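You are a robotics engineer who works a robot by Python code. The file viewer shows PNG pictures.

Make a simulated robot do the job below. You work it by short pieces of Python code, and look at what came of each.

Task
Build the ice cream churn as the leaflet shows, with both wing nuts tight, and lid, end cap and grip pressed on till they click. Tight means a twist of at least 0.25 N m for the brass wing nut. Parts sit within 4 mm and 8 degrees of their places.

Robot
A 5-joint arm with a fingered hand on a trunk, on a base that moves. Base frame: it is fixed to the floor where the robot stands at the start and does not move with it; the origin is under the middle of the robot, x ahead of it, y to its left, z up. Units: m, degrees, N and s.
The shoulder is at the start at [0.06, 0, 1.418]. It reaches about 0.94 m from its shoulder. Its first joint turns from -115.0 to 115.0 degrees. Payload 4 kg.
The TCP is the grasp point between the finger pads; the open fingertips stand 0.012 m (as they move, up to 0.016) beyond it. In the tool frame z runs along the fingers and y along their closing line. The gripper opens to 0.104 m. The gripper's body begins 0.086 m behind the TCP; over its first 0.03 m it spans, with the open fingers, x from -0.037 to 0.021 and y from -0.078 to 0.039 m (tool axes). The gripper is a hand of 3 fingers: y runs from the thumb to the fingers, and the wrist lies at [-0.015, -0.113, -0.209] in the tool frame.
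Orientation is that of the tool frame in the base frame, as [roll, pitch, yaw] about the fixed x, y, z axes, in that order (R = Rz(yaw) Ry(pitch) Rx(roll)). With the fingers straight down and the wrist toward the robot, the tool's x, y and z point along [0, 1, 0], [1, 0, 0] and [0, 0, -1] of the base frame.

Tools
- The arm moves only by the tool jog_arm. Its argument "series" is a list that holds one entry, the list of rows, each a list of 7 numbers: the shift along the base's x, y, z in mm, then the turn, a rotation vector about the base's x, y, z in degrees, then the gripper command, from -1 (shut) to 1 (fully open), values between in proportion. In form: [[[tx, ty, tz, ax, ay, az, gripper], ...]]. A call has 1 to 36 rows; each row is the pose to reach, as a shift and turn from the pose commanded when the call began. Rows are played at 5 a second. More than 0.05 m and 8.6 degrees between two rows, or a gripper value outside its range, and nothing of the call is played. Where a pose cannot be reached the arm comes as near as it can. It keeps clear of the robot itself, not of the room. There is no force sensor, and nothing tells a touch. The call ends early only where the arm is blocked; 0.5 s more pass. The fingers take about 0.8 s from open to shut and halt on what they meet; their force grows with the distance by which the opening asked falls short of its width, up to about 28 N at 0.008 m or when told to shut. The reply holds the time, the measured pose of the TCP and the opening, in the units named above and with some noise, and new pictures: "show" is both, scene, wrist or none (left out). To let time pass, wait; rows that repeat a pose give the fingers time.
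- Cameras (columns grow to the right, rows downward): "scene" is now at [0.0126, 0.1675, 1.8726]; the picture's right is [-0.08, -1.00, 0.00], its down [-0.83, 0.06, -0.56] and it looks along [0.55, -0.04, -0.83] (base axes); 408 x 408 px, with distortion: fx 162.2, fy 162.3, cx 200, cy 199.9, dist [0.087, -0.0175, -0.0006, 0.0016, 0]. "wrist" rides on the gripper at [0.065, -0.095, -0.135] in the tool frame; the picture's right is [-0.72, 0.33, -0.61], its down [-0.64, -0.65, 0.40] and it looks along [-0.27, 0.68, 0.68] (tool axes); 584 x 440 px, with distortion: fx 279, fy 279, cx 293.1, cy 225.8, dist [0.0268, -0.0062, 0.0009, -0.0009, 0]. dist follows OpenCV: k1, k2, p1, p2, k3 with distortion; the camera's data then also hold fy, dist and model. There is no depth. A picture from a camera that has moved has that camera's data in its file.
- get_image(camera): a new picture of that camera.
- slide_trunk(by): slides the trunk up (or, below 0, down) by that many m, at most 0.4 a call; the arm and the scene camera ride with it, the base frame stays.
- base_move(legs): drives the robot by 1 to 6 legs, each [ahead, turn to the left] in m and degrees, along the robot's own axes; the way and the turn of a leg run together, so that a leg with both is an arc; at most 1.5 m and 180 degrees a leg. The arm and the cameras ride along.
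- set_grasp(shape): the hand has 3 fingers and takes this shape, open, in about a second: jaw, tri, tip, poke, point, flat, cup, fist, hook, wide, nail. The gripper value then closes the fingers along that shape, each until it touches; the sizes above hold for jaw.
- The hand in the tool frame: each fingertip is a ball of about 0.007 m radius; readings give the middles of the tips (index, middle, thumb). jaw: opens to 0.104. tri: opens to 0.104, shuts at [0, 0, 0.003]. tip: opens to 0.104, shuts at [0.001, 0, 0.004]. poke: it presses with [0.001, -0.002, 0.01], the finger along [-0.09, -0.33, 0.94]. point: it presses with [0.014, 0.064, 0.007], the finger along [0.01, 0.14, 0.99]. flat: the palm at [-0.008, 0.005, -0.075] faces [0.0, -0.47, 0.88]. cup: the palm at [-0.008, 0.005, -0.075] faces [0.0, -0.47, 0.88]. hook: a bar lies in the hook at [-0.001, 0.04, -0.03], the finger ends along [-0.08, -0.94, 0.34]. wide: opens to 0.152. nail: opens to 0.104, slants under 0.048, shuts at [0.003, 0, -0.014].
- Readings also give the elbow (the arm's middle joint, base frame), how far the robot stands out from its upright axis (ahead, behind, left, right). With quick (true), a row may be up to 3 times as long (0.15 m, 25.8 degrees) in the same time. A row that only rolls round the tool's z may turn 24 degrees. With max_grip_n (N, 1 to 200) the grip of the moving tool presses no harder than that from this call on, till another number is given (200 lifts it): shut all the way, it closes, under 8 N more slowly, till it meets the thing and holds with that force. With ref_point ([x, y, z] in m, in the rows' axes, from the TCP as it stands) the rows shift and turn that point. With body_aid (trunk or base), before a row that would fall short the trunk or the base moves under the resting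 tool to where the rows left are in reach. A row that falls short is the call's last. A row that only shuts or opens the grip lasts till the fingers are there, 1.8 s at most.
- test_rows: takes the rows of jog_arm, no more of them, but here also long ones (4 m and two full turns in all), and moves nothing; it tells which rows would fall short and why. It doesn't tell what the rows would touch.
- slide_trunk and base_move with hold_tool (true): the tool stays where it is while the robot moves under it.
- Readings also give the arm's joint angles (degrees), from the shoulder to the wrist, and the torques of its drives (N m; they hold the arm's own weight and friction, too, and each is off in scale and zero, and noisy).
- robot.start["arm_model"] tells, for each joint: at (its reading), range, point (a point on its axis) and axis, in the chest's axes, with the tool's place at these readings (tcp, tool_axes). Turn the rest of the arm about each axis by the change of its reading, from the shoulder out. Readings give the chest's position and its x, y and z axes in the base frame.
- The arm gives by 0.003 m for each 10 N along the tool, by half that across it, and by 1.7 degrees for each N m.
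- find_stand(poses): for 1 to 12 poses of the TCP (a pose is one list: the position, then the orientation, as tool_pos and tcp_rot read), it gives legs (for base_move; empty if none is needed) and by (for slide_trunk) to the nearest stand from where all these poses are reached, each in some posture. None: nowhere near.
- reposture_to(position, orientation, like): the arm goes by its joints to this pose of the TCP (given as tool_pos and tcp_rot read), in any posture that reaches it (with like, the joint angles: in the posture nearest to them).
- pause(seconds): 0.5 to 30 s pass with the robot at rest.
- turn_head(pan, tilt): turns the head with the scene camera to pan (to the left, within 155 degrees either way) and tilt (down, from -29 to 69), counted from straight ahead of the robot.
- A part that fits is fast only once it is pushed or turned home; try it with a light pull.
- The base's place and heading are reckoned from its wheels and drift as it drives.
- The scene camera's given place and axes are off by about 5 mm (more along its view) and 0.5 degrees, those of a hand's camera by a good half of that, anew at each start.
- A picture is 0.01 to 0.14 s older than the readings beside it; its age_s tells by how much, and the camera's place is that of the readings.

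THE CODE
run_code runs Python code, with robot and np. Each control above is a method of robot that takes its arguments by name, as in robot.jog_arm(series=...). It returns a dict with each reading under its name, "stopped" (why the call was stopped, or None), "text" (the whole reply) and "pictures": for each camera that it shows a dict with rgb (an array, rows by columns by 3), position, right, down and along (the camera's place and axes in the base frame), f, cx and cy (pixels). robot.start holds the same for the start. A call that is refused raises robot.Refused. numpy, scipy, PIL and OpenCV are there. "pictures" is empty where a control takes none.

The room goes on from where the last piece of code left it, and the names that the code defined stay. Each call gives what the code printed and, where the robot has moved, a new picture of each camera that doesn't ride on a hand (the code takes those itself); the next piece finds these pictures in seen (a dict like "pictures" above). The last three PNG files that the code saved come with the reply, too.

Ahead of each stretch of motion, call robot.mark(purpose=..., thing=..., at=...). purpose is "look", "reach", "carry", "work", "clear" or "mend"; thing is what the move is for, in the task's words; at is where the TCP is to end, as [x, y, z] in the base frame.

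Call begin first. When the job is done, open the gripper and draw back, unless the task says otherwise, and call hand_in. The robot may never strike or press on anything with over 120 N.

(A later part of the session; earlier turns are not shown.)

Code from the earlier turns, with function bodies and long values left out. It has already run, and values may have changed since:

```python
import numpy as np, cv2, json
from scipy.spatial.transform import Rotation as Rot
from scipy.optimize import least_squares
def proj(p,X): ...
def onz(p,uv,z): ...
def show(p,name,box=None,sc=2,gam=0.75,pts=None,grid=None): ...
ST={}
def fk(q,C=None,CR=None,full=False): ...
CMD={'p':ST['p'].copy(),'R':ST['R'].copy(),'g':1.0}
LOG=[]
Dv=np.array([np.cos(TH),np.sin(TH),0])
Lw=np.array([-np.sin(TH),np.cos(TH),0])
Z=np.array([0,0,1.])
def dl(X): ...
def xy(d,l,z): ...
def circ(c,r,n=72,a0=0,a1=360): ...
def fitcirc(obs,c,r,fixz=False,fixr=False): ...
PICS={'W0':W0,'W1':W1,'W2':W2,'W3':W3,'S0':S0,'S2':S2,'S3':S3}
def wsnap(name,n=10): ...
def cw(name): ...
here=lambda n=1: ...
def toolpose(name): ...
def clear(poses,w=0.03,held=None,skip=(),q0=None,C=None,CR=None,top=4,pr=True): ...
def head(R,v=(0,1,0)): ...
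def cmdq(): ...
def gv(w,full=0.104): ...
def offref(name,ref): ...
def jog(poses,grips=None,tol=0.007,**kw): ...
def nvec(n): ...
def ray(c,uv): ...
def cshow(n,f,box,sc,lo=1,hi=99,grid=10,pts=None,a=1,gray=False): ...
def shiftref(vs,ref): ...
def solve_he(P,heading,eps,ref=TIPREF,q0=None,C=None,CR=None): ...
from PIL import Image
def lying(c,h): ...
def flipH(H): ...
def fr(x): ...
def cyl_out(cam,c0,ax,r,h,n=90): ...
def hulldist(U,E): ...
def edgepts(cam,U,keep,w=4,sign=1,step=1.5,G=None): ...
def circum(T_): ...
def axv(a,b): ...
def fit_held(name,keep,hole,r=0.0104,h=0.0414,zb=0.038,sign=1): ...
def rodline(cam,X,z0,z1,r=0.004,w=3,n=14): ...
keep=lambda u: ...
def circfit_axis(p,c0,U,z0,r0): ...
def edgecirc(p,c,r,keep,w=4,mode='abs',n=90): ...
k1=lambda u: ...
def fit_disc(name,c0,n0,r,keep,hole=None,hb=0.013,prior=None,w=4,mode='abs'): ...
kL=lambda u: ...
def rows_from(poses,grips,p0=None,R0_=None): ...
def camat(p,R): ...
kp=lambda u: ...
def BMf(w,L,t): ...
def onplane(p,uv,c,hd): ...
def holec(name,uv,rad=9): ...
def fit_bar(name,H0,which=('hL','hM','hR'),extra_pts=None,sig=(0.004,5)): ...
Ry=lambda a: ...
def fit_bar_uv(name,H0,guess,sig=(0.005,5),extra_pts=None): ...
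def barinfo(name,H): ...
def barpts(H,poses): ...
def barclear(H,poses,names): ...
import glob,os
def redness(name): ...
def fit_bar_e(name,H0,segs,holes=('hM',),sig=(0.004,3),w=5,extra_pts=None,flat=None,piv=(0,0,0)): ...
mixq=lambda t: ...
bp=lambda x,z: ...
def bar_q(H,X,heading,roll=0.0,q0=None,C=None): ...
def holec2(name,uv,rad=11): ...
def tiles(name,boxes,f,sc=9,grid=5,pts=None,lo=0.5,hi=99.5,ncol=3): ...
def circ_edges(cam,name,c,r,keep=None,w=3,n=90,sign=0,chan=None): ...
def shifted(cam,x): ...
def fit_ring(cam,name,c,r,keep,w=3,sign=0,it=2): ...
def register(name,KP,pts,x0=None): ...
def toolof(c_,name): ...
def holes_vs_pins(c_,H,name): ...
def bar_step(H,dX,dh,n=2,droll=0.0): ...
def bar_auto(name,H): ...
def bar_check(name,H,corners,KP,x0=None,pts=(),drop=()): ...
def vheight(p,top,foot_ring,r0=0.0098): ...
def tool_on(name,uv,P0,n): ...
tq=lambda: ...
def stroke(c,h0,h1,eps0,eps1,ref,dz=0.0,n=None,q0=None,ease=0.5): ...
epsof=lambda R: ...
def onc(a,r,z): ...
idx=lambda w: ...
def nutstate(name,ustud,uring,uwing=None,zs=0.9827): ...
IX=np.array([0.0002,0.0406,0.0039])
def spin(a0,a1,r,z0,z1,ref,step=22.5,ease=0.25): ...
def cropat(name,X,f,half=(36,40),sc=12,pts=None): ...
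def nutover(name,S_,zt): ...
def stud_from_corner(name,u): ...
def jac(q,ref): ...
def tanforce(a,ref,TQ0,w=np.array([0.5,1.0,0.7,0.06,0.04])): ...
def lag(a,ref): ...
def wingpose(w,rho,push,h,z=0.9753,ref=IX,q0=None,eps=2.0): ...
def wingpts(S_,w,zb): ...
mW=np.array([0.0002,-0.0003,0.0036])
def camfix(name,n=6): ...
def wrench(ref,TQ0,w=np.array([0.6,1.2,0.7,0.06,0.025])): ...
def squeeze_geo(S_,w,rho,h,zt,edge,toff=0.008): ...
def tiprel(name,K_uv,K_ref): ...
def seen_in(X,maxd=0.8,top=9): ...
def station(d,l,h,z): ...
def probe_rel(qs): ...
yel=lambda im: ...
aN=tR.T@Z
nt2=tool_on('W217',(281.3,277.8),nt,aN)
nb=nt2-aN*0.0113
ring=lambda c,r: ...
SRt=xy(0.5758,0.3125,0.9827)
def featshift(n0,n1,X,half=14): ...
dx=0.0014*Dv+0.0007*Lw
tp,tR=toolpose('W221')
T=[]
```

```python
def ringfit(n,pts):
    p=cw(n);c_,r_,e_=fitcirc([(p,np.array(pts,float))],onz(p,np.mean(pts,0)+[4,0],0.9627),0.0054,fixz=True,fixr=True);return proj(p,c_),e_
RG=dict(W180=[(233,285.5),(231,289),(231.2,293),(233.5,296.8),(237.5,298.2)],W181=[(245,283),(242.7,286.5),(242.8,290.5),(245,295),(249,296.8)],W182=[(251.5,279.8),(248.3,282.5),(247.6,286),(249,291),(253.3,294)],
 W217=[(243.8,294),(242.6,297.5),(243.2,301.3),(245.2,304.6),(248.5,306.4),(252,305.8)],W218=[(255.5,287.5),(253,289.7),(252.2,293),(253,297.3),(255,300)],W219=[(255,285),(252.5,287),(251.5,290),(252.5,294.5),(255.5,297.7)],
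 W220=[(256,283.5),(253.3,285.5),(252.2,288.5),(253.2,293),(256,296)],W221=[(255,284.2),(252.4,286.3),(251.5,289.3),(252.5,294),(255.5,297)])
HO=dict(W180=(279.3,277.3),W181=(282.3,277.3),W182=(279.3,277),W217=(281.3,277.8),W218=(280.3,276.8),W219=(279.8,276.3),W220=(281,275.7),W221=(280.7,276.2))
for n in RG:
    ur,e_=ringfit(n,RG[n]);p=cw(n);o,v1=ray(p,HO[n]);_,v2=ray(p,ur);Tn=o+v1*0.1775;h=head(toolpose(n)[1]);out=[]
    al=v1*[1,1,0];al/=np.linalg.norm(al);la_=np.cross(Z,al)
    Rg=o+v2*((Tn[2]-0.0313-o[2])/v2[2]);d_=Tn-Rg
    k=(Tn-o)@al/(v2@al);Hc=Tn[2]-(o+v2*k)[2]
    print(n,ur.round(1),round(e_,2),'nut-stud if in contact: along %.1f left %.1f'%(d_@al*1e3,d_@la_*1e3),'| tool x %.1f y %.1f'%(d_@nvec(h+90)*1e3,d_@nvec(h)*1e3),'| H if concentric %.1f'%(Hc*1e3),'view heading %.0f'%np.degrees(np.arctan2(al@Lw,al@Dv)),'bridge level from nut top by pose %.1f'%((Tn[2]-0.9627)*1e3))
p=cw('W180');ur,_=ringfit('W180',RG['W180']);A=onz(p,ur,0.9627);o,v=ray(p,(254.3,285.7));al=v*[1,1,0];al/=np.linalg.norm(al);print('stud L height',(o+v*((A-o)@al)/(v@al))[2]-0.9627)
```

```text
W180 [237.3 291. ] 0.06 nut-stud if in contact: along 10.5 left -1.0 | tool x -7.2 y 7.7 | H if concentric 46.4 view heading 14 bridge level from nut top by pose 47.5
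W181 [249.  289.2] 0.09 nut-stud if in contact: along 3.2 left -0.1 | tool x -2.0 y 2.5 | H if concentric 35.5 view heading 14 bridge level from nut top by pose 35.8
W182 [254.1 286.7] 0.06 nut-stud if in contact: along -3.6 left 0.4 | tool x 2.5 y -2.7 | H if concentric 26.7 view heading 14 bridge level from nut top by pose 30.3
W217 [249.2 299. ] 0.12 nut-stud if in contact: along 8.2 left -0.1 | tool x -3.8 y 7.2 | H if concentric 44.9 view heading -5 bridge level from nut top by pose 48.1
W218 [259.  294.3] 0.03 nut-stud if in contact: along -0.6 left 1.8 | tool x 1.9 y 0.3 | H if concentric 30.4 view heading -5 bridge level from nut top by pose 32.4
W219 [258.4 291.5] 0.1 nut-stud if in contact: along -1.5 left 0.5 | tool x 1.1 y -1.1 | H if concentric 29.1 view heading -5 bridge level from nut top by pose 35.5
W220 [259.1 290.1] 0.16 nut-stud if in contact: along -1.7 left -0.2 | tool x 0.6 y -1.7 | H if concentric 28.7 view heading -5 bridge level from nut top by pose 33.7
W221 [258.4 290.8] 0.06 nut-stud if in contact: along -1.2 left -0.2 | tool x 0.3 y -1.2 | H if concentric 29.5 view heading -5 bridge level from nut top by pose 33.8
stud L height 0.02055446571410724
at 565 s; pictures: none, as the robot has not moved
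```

```python
def relpose(n0,n1,feats,win=15):
    "camera of n1 in the frame of n0, from tracked features (pixel, level)"
    p0=cw(n0);p1=dict(cw(n1));X=np.array([onz(p0,u,z) for u,z in feats]);G=[np.clip(255*(PICS[n]['rgb'].mean(2)/PICS[n]['rgb'].mean()/2.2)**0.8,0,255).astype(np.uint8) for n in(n0,n1)]
    U0=np.array([u for u,z in feats],np.float32);U1,st_,er=cv2.calcOpticalFlowPyrLK(G[0],G[1],U0,proj(p1,X).astype(np.float32),winSize=(win,win),maxLevel=1,flags=cv2.OPTFLOW_USE_INITIAL_FLOW,criteria=(3,50,0.001))
    def mk(x):
        Rr=Rot.from_rotvec(x[3:]).as_matrix();d=dict(p1);d.update(position=p1['position']+x[:3],right=Rr@p1['right'],down=Rr@p1['down'],along=Rr@p1['along']);return d
    s=least_squares(lambda x:np.r_[(proj(mk(x),X)-U1).ravel()/0.15,x[:3]/0.002,x[3:]/0.002],np.zeros(6),loss='soft_l1',x_scale=1e-3)
    relpose.res=np.abs(s.fun[:-6]).reshape(-1,2).max(1).round(1);return mk(s.x),s.x
show(PICS['W221'],'w.png',sc=2,gam=0.7,grid=20)
jog(shiftref([[0,0,0.0032]],nb),-1.0);print(ST['fingertips'])
W=wsnap('W222',12)
T=[]
for n in('W221','W222'): cshow(n,'t1.png',(240,255,310,305),10,lo=0.3,hi=93,grid=5);T.append(np.array(Image.open('t1.png')))
os.remove('t1.png');Image.fromarray(np.hstack(T)).save('b.png')
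```

```text
t 565.4 dl [0.5753 0.3124 0.9962] err [-1.7 -0.5  0.8] [-0.1 -0.1 -0.1] w 0.0109 q [-43.6  67.2 135.8 -61.3   8.7] tq [  0.36 -13.13   1.13  -0.58  -0.06] zc 1.4448
[[0.001, 0.0126, 0.0046], [-0.0082, -0.0022, -0.0587], [0.0003, -0.0145, 0.0031]]
W222 vs cmd: read [-1.7 -0.5  0.8] [-0.08 -0.13 -0.05] cam [ 1.1 -0.4  0.1] [-0.1  -0.2   0.09] fk [-0.5 -0.6  0.5] [-0.13  0.01  0.01]
at 565 s; pictures: scene, w.png, b.png
```

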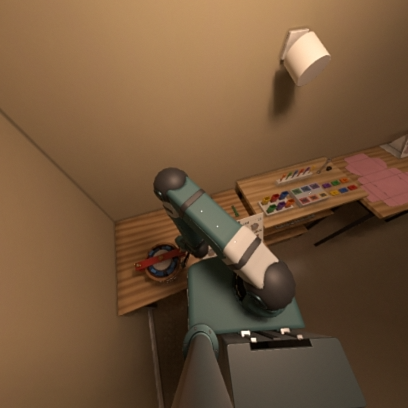

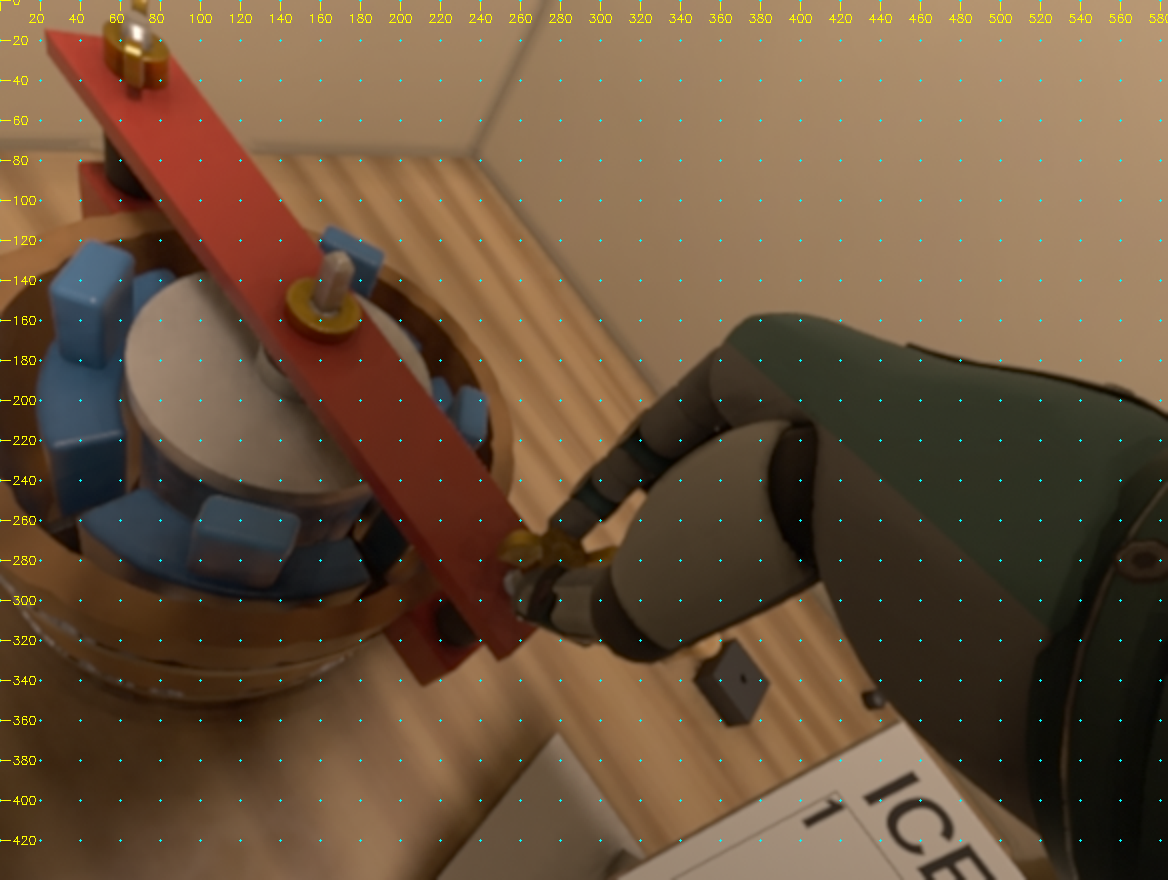

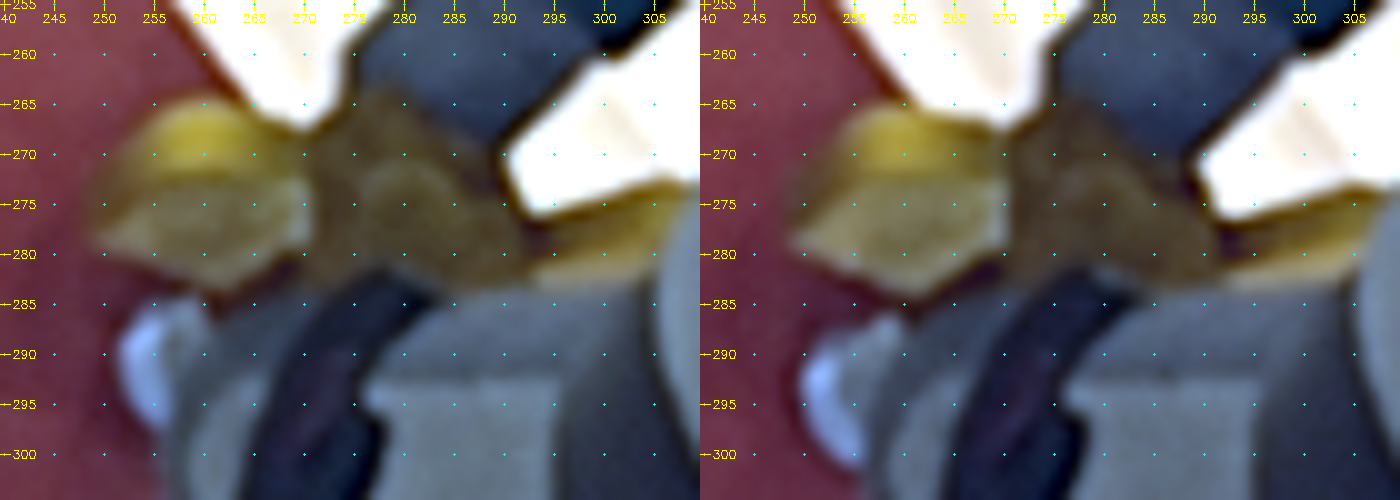

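```python
FE=[((23,16),0.9627),((83,40),0.968),((150,160),0.970),((172,163),0.970),((169,128),0.994),((250,328),0.959),((211,341),0.92),((165,115),0.94),((190,127),0.94),((240,196),0.94),((45,122),0.94),((28,146),0.94),((104,250),0.94),((148,259),0.94),((43,83),0.925),((237,78),0.762),((370,361),0.77),((382,341),0.785),((278,368),1.0),((62,215),0.915)]
FE=[f for f in FE if f[0]!=(278,368)]
ur,_=ringfit('W221',RG['W221']);Rg=onz(cw('W221'),ur,0.9627);HO['W222']=(280.2,276.7)
o,v=ray(cw('W221'),HO['W221']);dep=(0.9627+0.0315-o[2])/v[2];print(dep)
for n in('W217','W218','W219','W220','W221','W222'):
    cam,x=relpose('W221',n,FE);o,v=ray(cam,HO[n]);T_=o+v*dep;print(n,((dl(T_)-dl(Rg))*1e3).round(1),'ring px',proj(cam,Rg).round(1),'corr',(x[:3]*1e3).round(1),np.degrees(x[3:]).round(2),relpose.res.max(),np.median(relpose.res))
```

```text
0.1803806657378608
W217 [-0.5  0.3 45.6] ring px [249.9 298.9] corr [-1.3  1.1 -0.1] [-0.1   0.1  -0.01] 77.2 3.3
W218 [-0.3  1.7 31. ] ring px [259.3 293.8] corr [-2.8  0.7  0.9] [0.03 0.01 0.01] 3.1 0.8
W219 [-2.1  0.5 32.7] ring px [258.4 291.2] corr [-1.9 -0.6 -0.4] [ 0.1   0.07 -0.02] 3.0 0.7
W220 [-1.9 -0.6 31.4] ring px [259.2 289.2] corr [-2.4 -0.4  0.2] [-0.    0.14  0.09] 2.6 1.2
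W221 [-1.  -0.2 31.5] ring px [258.4 290.8] corr [ 0.  0. -0.] [-0. -0. -0.] 0.0 0.0
W222 [ 0.2  0.8 32.8] ring px [256.8 293.7] corr [-2.   0.5  0.4] [-0.05  0.17 -0.01] 3.6 0.9
at 565 s; pictures: none, as the robot has not moved
```

```python
dx=-0.0001*Dv-0.0007*Lw
jog(shiftref([dx+[0,0,-0.0004],dx+[0,0,-0.002],dx+[0,0,-0.0036]],nb),-1.0)
for i in range(4):
    if tq()[3]>-0.42: break
    jog(shiftref([[0,0,-0.002],[0,0,-0.0035]],nb),-1.0)
print(ST['fingertips'])
W=wsnap('W223',12)
cam,x=relpose('W221','W223',FE);o,v=ray(cam,(280.5,276.5));print(((dl(o+v*dep)-dl(Rg))*1e3).round(1),np.median(relpose.res))
cshow('W223','a.png',(235,245,320,320),12,lo=0.3,hi=95,grid=5)
```

```text
t 566.4 dl [0.5774 0.3129 0.9907] err [ 0.7  0.2 -1.1] [-0.2 -0.   0.2] w 0.0108 q [-43.4  68.  135.2 -61.7   8.6] tq [  0.71 -12.64   1.9   -0.39  -0.09] zc 1.4449
[[0.001, 0.0126, 0.0046], [-0.0082, -0.0022, -0.0587], [0.0003, -0.0145, 0.0031]]
W223 vs cmd: read [ 0.7  0.2 -1.1] [-0.15 -0.03  0.18] cam [ 2.1 -1.5 -0.5] [-0.15 -0.17  0.16] fk [ 0.9 -0.8  0.4] [-0.1  -0.19  0.02]
[ 0.3 -0.5 28.9] 0.8
at 566 s; pictures: scene, a.png
```

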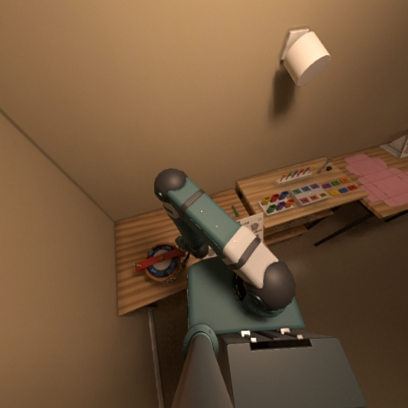

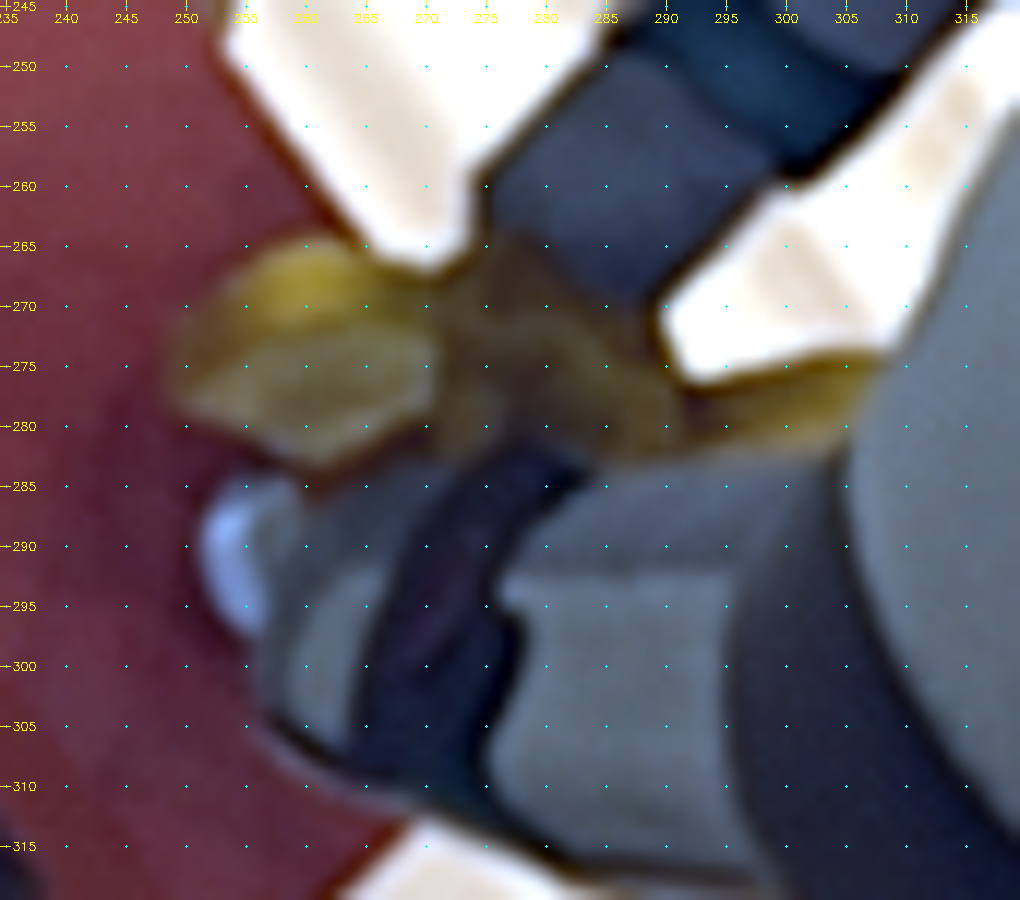

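```python
dx=-0.0002*Dv+0.0005*Lw
jog(shiftref([dx+[0,0,-0.0005],dx+[0,0,-0.002],dx+[0,0,-0.0035]],nb),-1.0)
for i in range(3):
    if tq()[3]>-0.30: break
    jog(shiftref([[0,0,-0.0017],[0,0,-0.003]],nb),-1.0)
print(ST['fingertips'])
W=wsnap('W224',12)
cam,x=relpose('W221','W224',FE);o,v=ray(cam,(280.5,276.5));print(((dl(o+v*dep)-dl(Rg))*1e3).round(1),np.median(relpose.res))
cshow('W224','a.png',(235,245,320,320),12,lo=0.3,hi=95,grid=5)
```

```text
t 567.3 dl [0.5765 0.3119 0.9879] err [-0.4 -1.2 -0.4] [-0.1  0.1  0. ] w 0.0108 q [-43.5  68.8 134.8 -61.9   8.7] tq [  0.64 -11.91   2.37  -0.25  -0.1 ] zc 1.4449
[[0.001, 0.0125, 0.0051], [-0.0082, -0.0022, -0.0587], [0.0004, -0.0136, 0.0028]]
W224 vs cmd: read [-0.4 -1.2 -0.4] [-0.06  0.08  0.01] cam [ 1.   0.5 -1.2] [-0.08 -0.17  0.07] fk [-1.  -1.2 -0.4] [-0.08  0.02 -0.04]
[-0.2 -0.3 25.3] 1.9
at 567 s; pictures: scene, a.png
```

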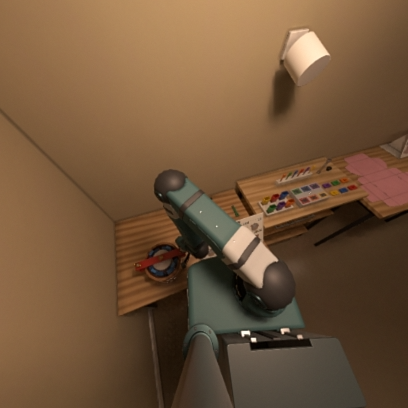

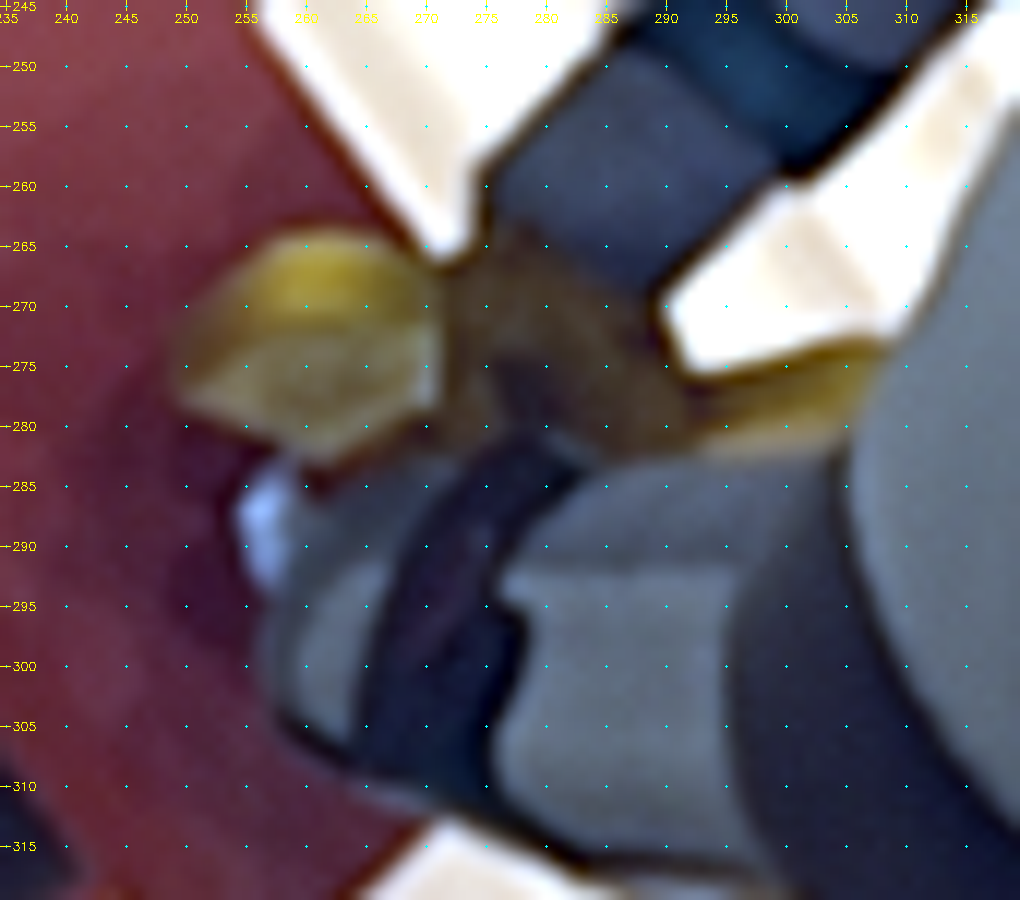

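```python
TQ0=np.array([0.5,-13.35,1.2,-0.62,-0.065])
x=wrench(mW,TQ0)
F=x[:3]*[1,1,0];dx=-F/max(np.linalg.norm(F),1.5)*0.0006;print(dl(dx))
jog(shiftref([dx+[0,0,-0.001],dx+[0,0,-0.0035]],nb),-1.0);x=wrench(mW,TQ0)
for i in range(2):
    if tq()[3]>-0.15: break
    jog(shiftref([[0,0,-0.0015],[0,0,-0.0028]],nb),-1.0);x=wrench(mW,TQ0)
print(ST['fingertips'])
W=wsnap('W225',12)
cam,x=relpose('W221','W225',FE);o,v=ray(cam,(280.5,276.5));print(((dl(o+v*dep)-dl(Rg))*1e3).round(1),np.median(relpose.res))
cshow('W225','a.png',(235,245,320,320),12,lo=0.3,hi=95,grid=5)
```

```text
F [-1.3 -1.2 -0.1] twist 0.010 (roll only -0.045)
[0.0005 0.0004 0.    ]
t 568.0 dl [0.5786 0.3132 0.9841] err [ 1.5 -0.8 -0.7] [-0.1  0.1 -0. ] w 0.0108 q [-43.6  69.3 134.3 -61.9   8.7] tq [  0.31 -12.91   1.28  -0.57  -0.05] zc 1.4449
   F [-0.3  0.3 -0.2] twist 0.006 (roll only 0.019)
t 568.7 dl [0.5771 0.3132 0.9824] err [-0.  -0.4  0.4] [-0.1  0.1 -0. ] w 0.0107 q [-43.6  69.8 133.8 -62.    8.8] tq [ -0.18 -12.9    1.31  -0.53  -0.01] zc 1.4449
   F [-1.   1.2 -0.3] twist 0.012 (roll only 0.070)
t 569.3 dl [0.5766 0.3124 0.98  ] err [-0.6 -0.9  0.8] [-0.1  0.1 -0. ] w 0.0102 q [-43.6  70.2 133.6 -62.2   8.7] tq [ -0.52 -12.01   1.83  -0.31  -0.04] zc 1.4449
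   F [-2.   1.4 -0.7] twist -0.031 (roll only 0.032)
[[0.001, 0.0125, 0.0051], [-0.0082, -0.0022, -0.0587], [0.0004, -0.0136, 0.0028]]
W225 vs cmd: read [-0.6 -0.9  0.8] [-0.07  0.08 -0.02] cam [-0.2 -1.4  2.6] [-0.05 -0.13  0.03] fk [-0.5 -0.7  1.2] [-0.06 -0.08  0.02]
[ 0.3  0.2 17.4] 4.1
at 569 s; pictures: scene, a.png
```

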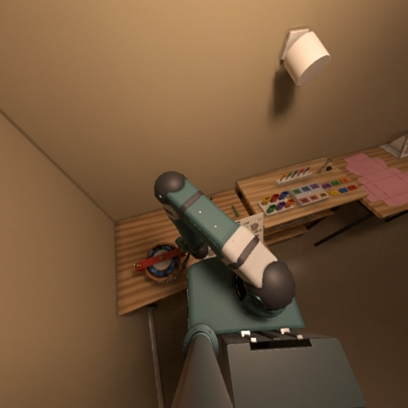

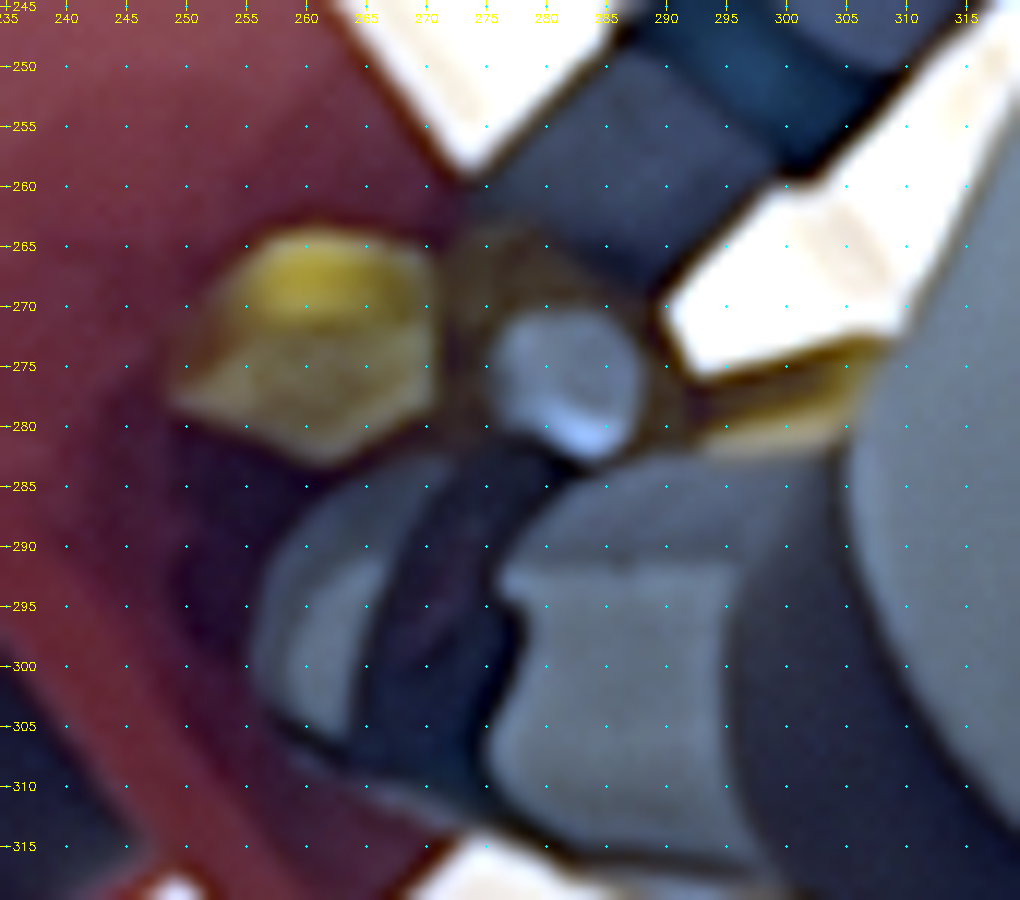

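```python
mN=np.array([0.0003,-0.0003,0.0037])
cx=(nt2+0.0029*np.array([-0.37,0.53,0.76]));cx=cx+aN*((0.0037-cx[2])/aN[2]);print(cx)
mN=np.array([0.0,0.0003,0.0037])
c=CMD['p']+CMD['R']@mN;h0=head(CMD['R']);e0=epsof(CMD['R']);print(dl(c),h0,e0)
dz=np.array([0,0,-0.0012])+0.0003*Dv-0.0004*Lw
P=shiftref([dz],mN)+stroke(c+dz,h0,-6,e0,-0.5,mN,dz=-0.0003);print(len(P),stroke.q);clear(P,0.015,skip=('studR','bridge','spacerR'))
robot.mark(purpose='work',thing='brass wing nut',at=[float(v) for v in P[-1][0]])
jog(P,-1.0);print(ST['fingertips'])
W=wsnap('W226',12)
cshow('W226','a.png',(225,230,335,325),10,lo=0.3,hi=99.7,grid=5)
```

```text
[-0.0014  0.0007  0.0037]
[0.5772 0.314  0.9755] 22.034323140579914 -0.9824836340413075
7 [-41.0133  79.0569 132.9542 -78.0818  42.1519]
clear: [('leaflet', 45, 6, [-0.006, 0.014, -0.1]), ('lid', 50, 1, [0.001, 0.022, -0.01]), ('pack2', 61, 0, [0.001, 0.022, -0.01]), ('lugs', 69, 6, [0.0, -0.021, -0.01])]
t 571.2 dl [0.5771 0.311  0.9787] err [-0.1 -0.8  1.5] [-0.2 -0.2  0.1] w 0.0102 q [-40.9  78.9 133.3 -78.3  41.9] tq [  0.27 -10.81   3.17  -0.16  -0.14] zc 1.4449
[[0.001, 0.0125, 0.0051], [-0.0082, -0.0022, -0.0587], [0.0004, -0.0136, 0.0028]]
W226 vs cmd: read [-0.1 -0.8  1.5] [-0.16 -0.16  0.11] cam [ 0.6 -1.6  0.7] [-0.3  -0.19  0.06] fk [-0.9 -1.2  1.4] [-0.16 -0.07  0.06]
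at 571 s; pictures: scene, a.png
```

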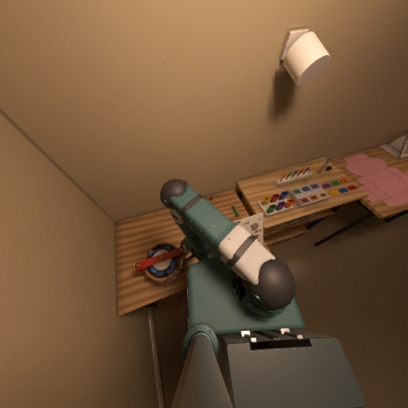

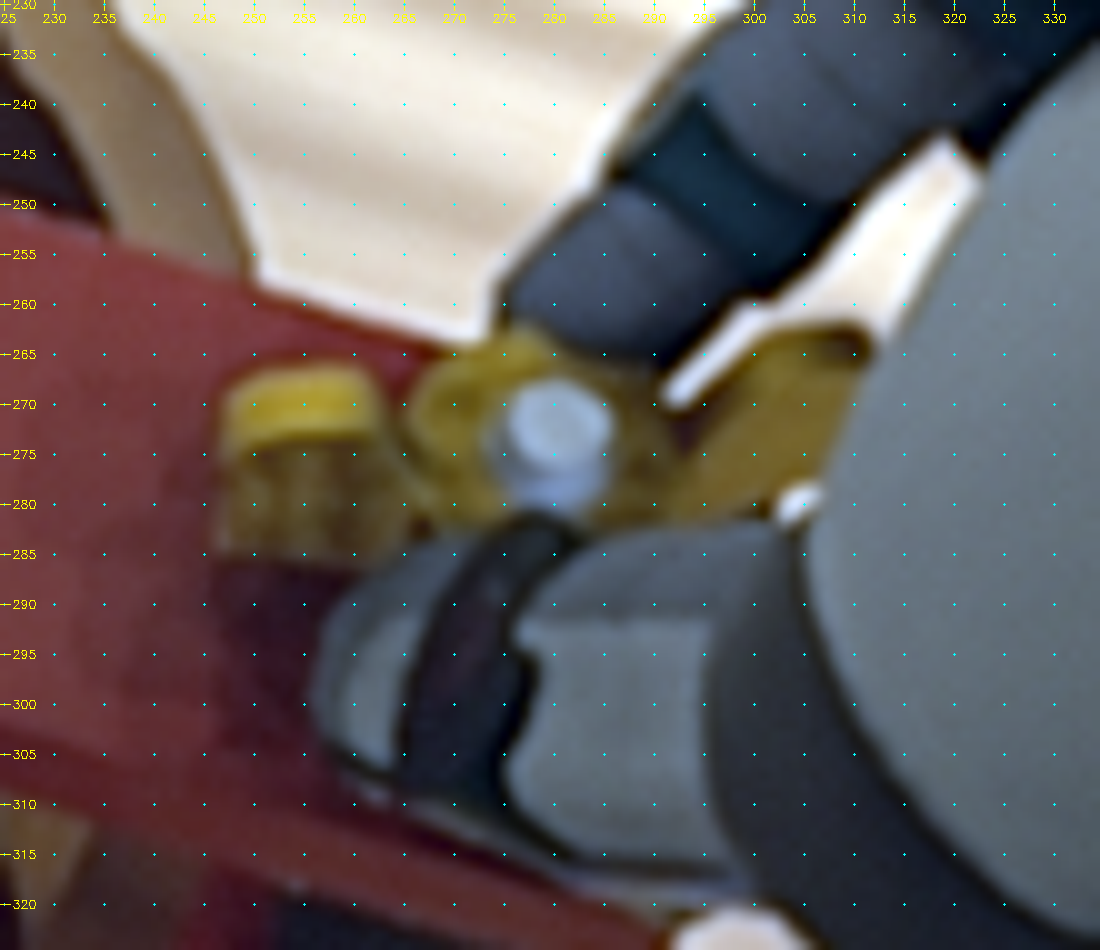

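```python
p=cw('W226');St=onz(p,(280.4,272),0.9827);v=dl(onz(p,(254.5,270),0.9865))-dl(St);print(dl(St),'wing',np.degrees(np.arctan2(v[1],v[0])),np.hypot(*v[:2]))
SA=CMD['p']+CMD['R']@mN;SA[2]=0;print(dl(SA))
ws=[0.022,0.034,0.044,0.052,0.058,0.062,0.065,0.066,0.066,0.066];an=[-6,-6,-7,-9,-12,-15,-19,-23,-26,-28];hh=[-6,-5,-2,2,7,12.5,18.5,24.5,29.5,32];P=[];q=cmdq()
for w_,a_,h_,r_,z_ in zip(ws,an,hh,[0.019]+[0.021]*6+[0.020,0.0195,0.019],[0.9753]+[0.9765]*9):
    q=solve_he(onc(a_,r_,z_),h_,-0.5+4.5*(h_+6)/38,idx(w_),q0=q);P.append(fk(q))
A=here(1)+P;print([round(np.degrees(Rot.from_matrix(a[1]@b[1].T).magnitude()),1) for a,b in zip(A,A[1:])])
clear(P,0.06,skip=('studR','bridge','spacerR'))
jog(P,[gv(w_) for w_ in ws],max_grip_n=200);print(ST['fingertips']);TQ0=tq().copy()
W=wsnap('W227',12)
cropat('W227',St,'a.png',half=(50,45),sc=11,pts=proj(cw('W227'),St));
```

```text
[0.5778 0.312  0.9827] wing 113.86537822940896 0.016545040701128343
[0.5775 0.3136 0.    ]
[np.float64(0.1), np.float64(1.3), np.float64(4.4), np.float64(5.8), np.float64(7.0), np.float64(7.4), np.float64(7.8), np.float64(7.6), np.float64(6.3), np.float64(3.1)]
clear: [('leaflet', 45, 0, [-0.006, 0.014, -0.1]), ('lid', 60, 9, [0.001, 0.041, -0.01]), ('pack4', 64, 0, [0.0, -0.04, -0.01]), ('pack2', 69, 0, [0.001, 0.041, -0.01])]
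t 573.6 dl [0.5599 0.2834 0.984 ] err [-0.3 -0.1  0.5] [-0.1  0.3 -0.1] w 0.0682 q [-41.9  67.6 136.6 -57.1  -5.6] tq [  0.84 -13.27   1.68  -0.58  -0.08] zc 1.4449
[[-0.0002, 0.04, 0.0042], [-0.0089, -0.0033, -0.0477], [0.0, -0.0407, 0.0028]]
W227 vs cmd: read [-0.3 -0.1  0.5] [-0.11  0.27 -0.13] cam [-0.1 -0.3 -1.1] [-0.13  0.14 -0.15] fk [-1.2 -0.7 -0.1] [-0.04  0.22 -0.22]
at 574 s; pictures: scene, a.png
```

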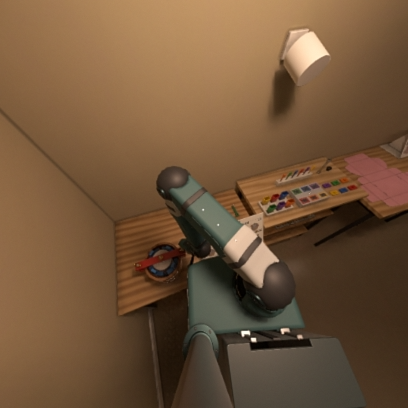

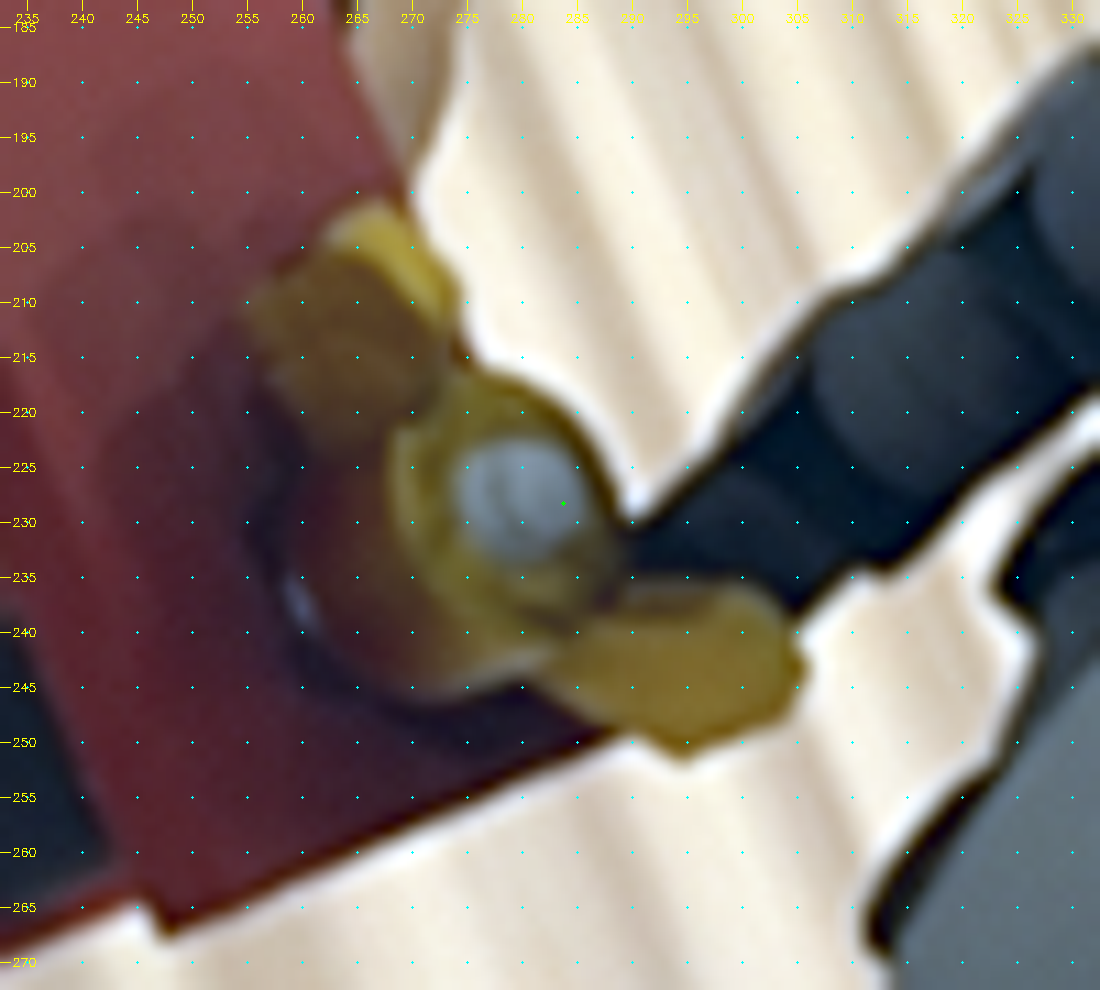

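```python
St,zt=nutstate('W227',(282.2,226.8),[(268,226),(269,221.5),(276,216.2),(282,218.5),(286.3,224),(288.7,231),(270,233),(274,238.3),(280,241.3)],(269,206))
O=offref('W227',IX);print(dl(St-O),dl(SA))
SA=0.5*(St-O)+0.5*SA;SA[2]=0
P=spin(-28,-28-720,0.0187,0.9765,0.9755,IX,ease=0.2);print(len(P));clear(P,0.066,skip=('studR','bridge','spacerR'))
jog(P,gv(0.066));print(ST['fingertips']);aF=-28
print(np.round(tanforce(aF,IX,TQ0),1),np.round(lag(aF,IX),1))
W=wsnap('W228',12)
cropat('W228',St,'a.png',half=(50,45),sc=11,pts=proj(cw('W228'),St));
```

```text
stud [0.577  0.3133 0.9827] protrudes 4.1 mm r 9.0 res 0.92 | index r 19.4 at -29 z 0.9754 | wing 113 (r 17.0)
[0.577  0.3137 0.9839] [0.5775 0.3136 0.    ]
36
clear: [('lid', 51, 33, [0.001, 0.044, -0.01]), ('pack2', 58, 31, [0.001, 0.044, -0.01]), ('pack4', 63, 26, [0.001, 0.044, -0.01]), ('can', 70, 28, [0.001, 0.044, -0.01])]
t 581.3 dl [0.5588 0.2843 0.9821] err [-0.6  0.9 -0.1] [ 0.1 -0.3  0.1] w 0.0705 q [-42.2  68.  136.7 -58.1  -5.7] tq [  1.6  -12.01   2.9   -0.23  -0.11] zc 1.4449
[[0.0002, 0.0418, 0.0044], [-0.0089, -0.0033, -0.0477], [0.0, -0.0407, 0.0028]]
[2.6 0.8 0.1] [ 1.3 -0.5]
W228 vs cmd: read [-0.6  0.9 -0.1] [ 0.12 -0.29  0.09] cam [ 0.1  0.7 -0.8] [-0.   -0.38  0.2 ] fk [-1.3  0.8  0.7] [ 0.05 -0.26  0.15]
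at 582 s; pictures: scene, a.png
```

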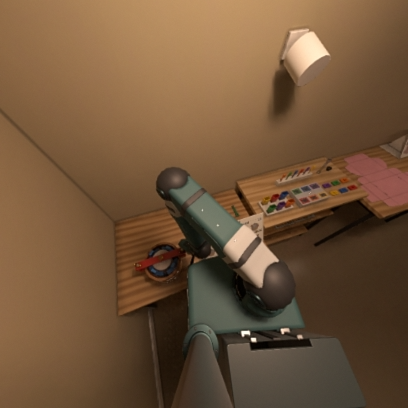

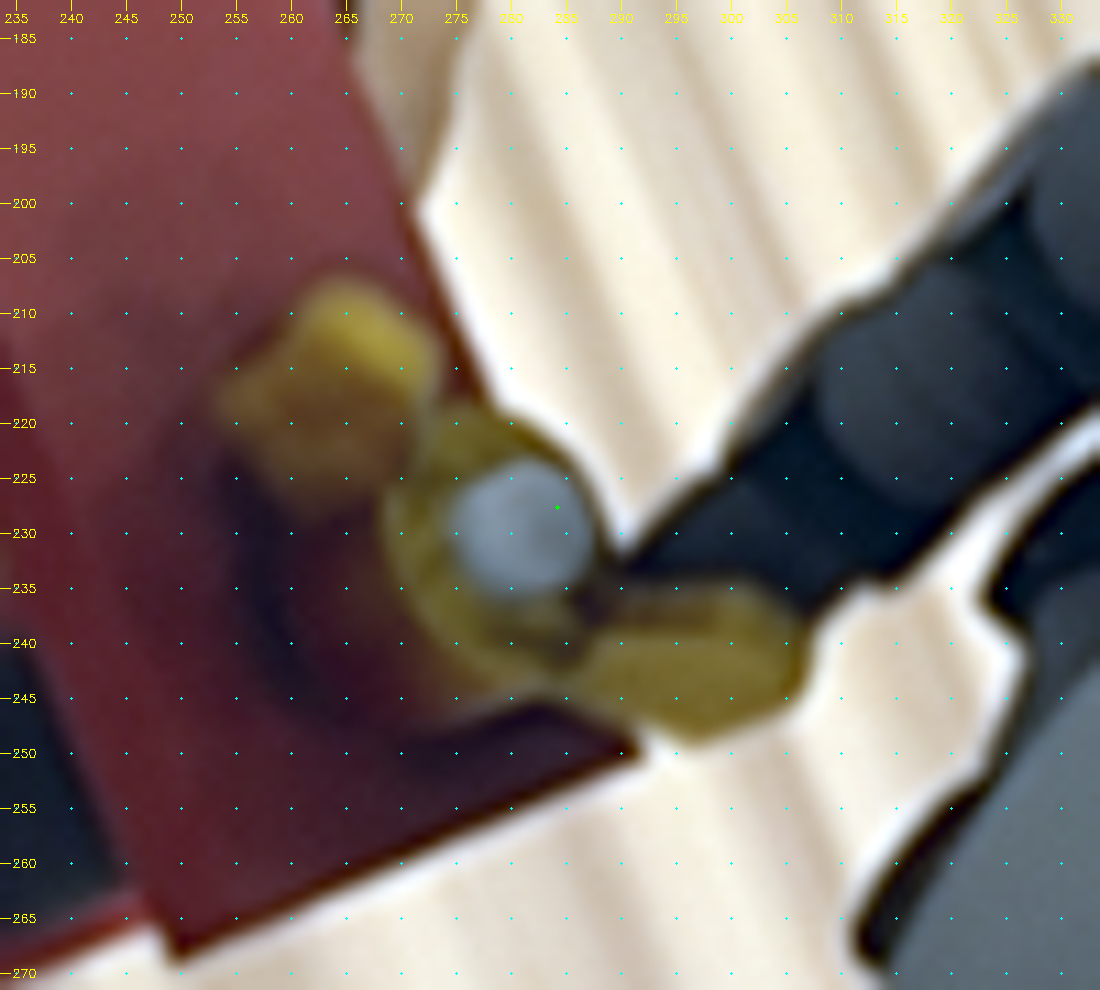

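```python
St2,zt2=nutstate('W228',(283.6,228.4),[(268.3,229),(269.5,224.3),(277,218.5),(283,221.3),(287.3,226.5),(289.5,233),(270.5,236),(274.5,241),(280,244)],(267.5,211.5))
FE2=None
for n,uc,ub in(('W227',(247.5,267.7),[(257.6,229),(258.5,235),(261.3,240.3),(266,244.3),(272,246.3)]),('W228',(249.3,268.5),[(259,237.5),(261.3,242.3),(266,246),(272,248)])):
    p=cw(n);print(n,dl(onz(p,uc,0.9567)),(dl(onz(p,uc,0.9567))-dl(St if n=='W227' else St2))*1e3)
def nutover(name,S_,zt):
    p=cw(name);return np.vstack([proj(p,circ(S_,0.003,10)),proj(p,circ(np.r_[S_[:2],zt],0.0093,24)),proj(p,circ(np.r_[S_[:2],zt-0.0113],0.0093,24))])
a=cropat('W227',St,'t1.png',pts=nutover('W227',St,0.9827-0.0035));b=cropat('W228',St2,'t1.png',pts=nutover('W228',St2,0.9827-0.006));os.remove('t1.png');Image.fromarray(np.hstack([a,b])).save('a.png')
```

```text
stud [0.5762 0.3129 0.9827] protrudes 5.2 mm r 9.2 res 1.04 | index r 19.6 at -20 z 0.9744 | wing 124 (r 16.7)
W227 [0.5559 0.2969 0.9567] [-21.1565 -16.477  -26.    ]
W228 [0.5559 0.2969 0.9567] [-20.3071 -16.0668 -26.    ]
at 582 s; pictures: a.png
```

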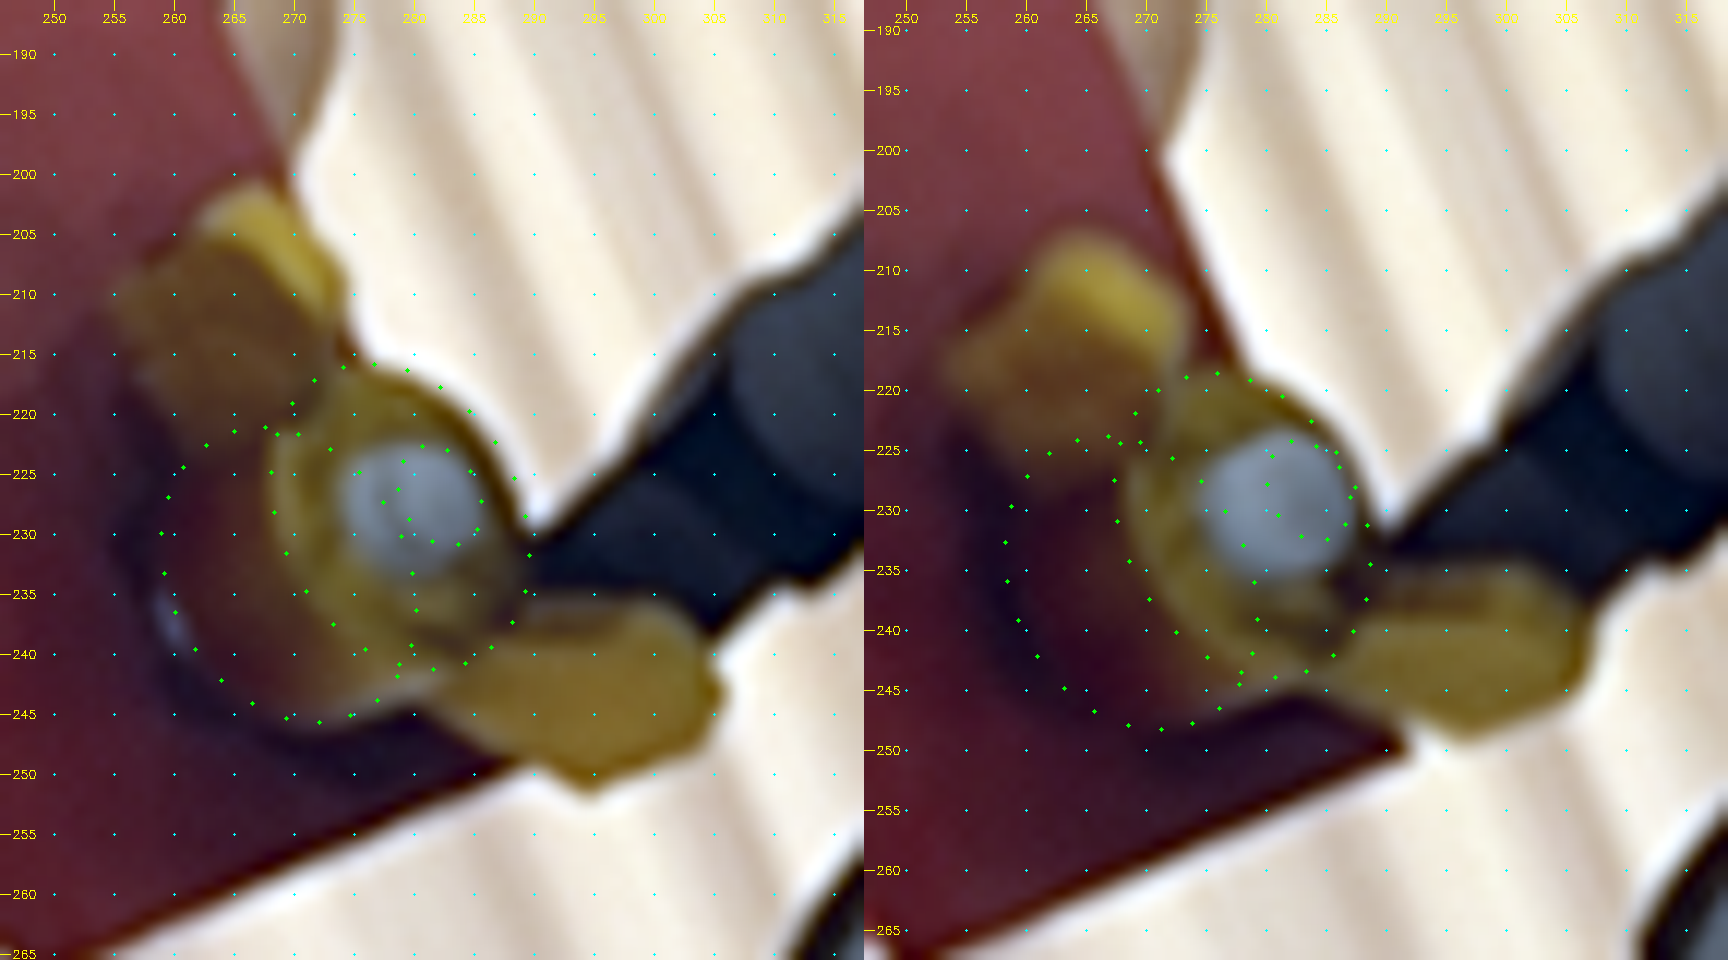

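```python
aF=-28
for da in[600]+[30]*12:
    jog(spin(aF,aF-da,0.0187,0.9755 if da>50 else 0.9748,0.9748,IX,step=22 if da>50 else 17,ease=0.2),gv(0.066));aF-=da
    F=tanforce(aF,IX,TQ0);L=lag(aF,IX);print('   a',aF,aF%360,'F',np.round(F,1),'lag',np.round(L,1),ST['fingertips'][0])
    if F[0]>4.6 or L[0]>4.5: break
W=wsnap('W229',12)
cropat('W229',St,'a.png',half=(50,45),sc=11);
```

```text
t 588.3 dl [0.543 0.306 0.98 ] err [-2.1 -1.6 -1.5] [ 0.   0.1 -0.1] w 0.0681 q [-47.2  68.1 136.5 -57.6  -5.6] tq [  0.74 -14.1    0.02  -0.81  -0.04] zc 1.4448
   a -628 92 F [ 1.   1.2 -0.5] lag [ 2.1 -0.6] [0.0017, 0.0411, 0.0043]
t 589.2 dl [0.5523 0.3053 0.9816] err [-1.5 -0.8  0.1] [ 0.1  0.1 -0. ] w 0.0682 q [-46.2  67.7 135.6 -56.3  -5.5] tq [  1.31 -14.17   0.37  -0.8   -0.07] zc 1.4448
   a -658 62 F [ 1.7  0.5 -0.4] lag [ 0.3 -0.9] [0.0003, 0.0413, 0.0035]
t 590.1 dl [0.5592 0.3016 0.9808] err [-0.6  1.1 -0.7] [-0.1  0.1  0. ] w 0.0658 q [-44.8  67.6 135.3 -56.   -5.7] tq [  1.99 -13.7    0.68  -0.61  -0.04] zc 1.4448
   a -688 32 F [ 2.7  0.4 -0.4] lag [ 1.3 -0.2] [0.0002, 0.0406, 0.0029]
t 591.0 dl [0.5613 0.294  0.9824] err [-0.6  1.9  0.9] [ 0.2 -0.3  0.1] w 0.0678 q [-43.3  67.8 135.7 -56.8  -5.6] tq [  1.91 -12.53   1.98  -0.45  -0.11] zc 1.4448
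   a -718 2 F [ 2.9  0.8 -0. ] lag [ 2.6 -0.1] [0.0005, 0.0418, 0.0037]
t 591.8 dl [0.5577 0.2845 0.9819] err [-1.6  1.4  0.4] [ 0.1 -0.2  0.2] w 0.0678 q [-42.3  68.  136.5 -58.   -5.5] tq [  1.76 -12.38   2.87  -0.22  -0.12] zc 1.4449
   a -748 332 F [2.9 1.2 0.1] lag [ 0.3 -1.6] [-0.0002, 0.0412, 0.0039]
t 592.6 dl [0.5524 0.2783 0.9807] err [-0.1  1.5 -0.8] [ 0.  -0.4  0.2] w 0.0687 q [-41.6  68.8 137.5 -59.9  -5.8] tq [  1.61 -10.92   4.24   0.2   -0.14] zc 1.4449
   a -778 302 F [3.9 2.1 0.3] lag [ 2.  -1.3] [-0.0001, 0.0421, 0.0036]
t 593.5 dl [0.5474 0.274  0.9811] err [ 3.6 -0.8 -0.4] [ 0.1 -0.6 -0.2] w 0.071 q [-41.5  69.4 138.5 -61.7  -5.7] tq [ 0.47 -9.    6.87  0.71 -0.12] zc 1.4449
   a -808 272 F [6.4 1.8 1. ] lag [ 7.6 -0.4] [-0.0012, 0.0441, 0.0039]
W229 vs cmd: read [ 3.6 -0.8 -0.4] [ 0.12 -0.6  -0.22] cam [ 4.1 -1.   0.6] [ 0.25 -0.59 -0.28] fk [ 3.1 -0.5  0.7] [ 0.15 -0.6  -0.28]
at 594 s; pictures: scene, a.png
```

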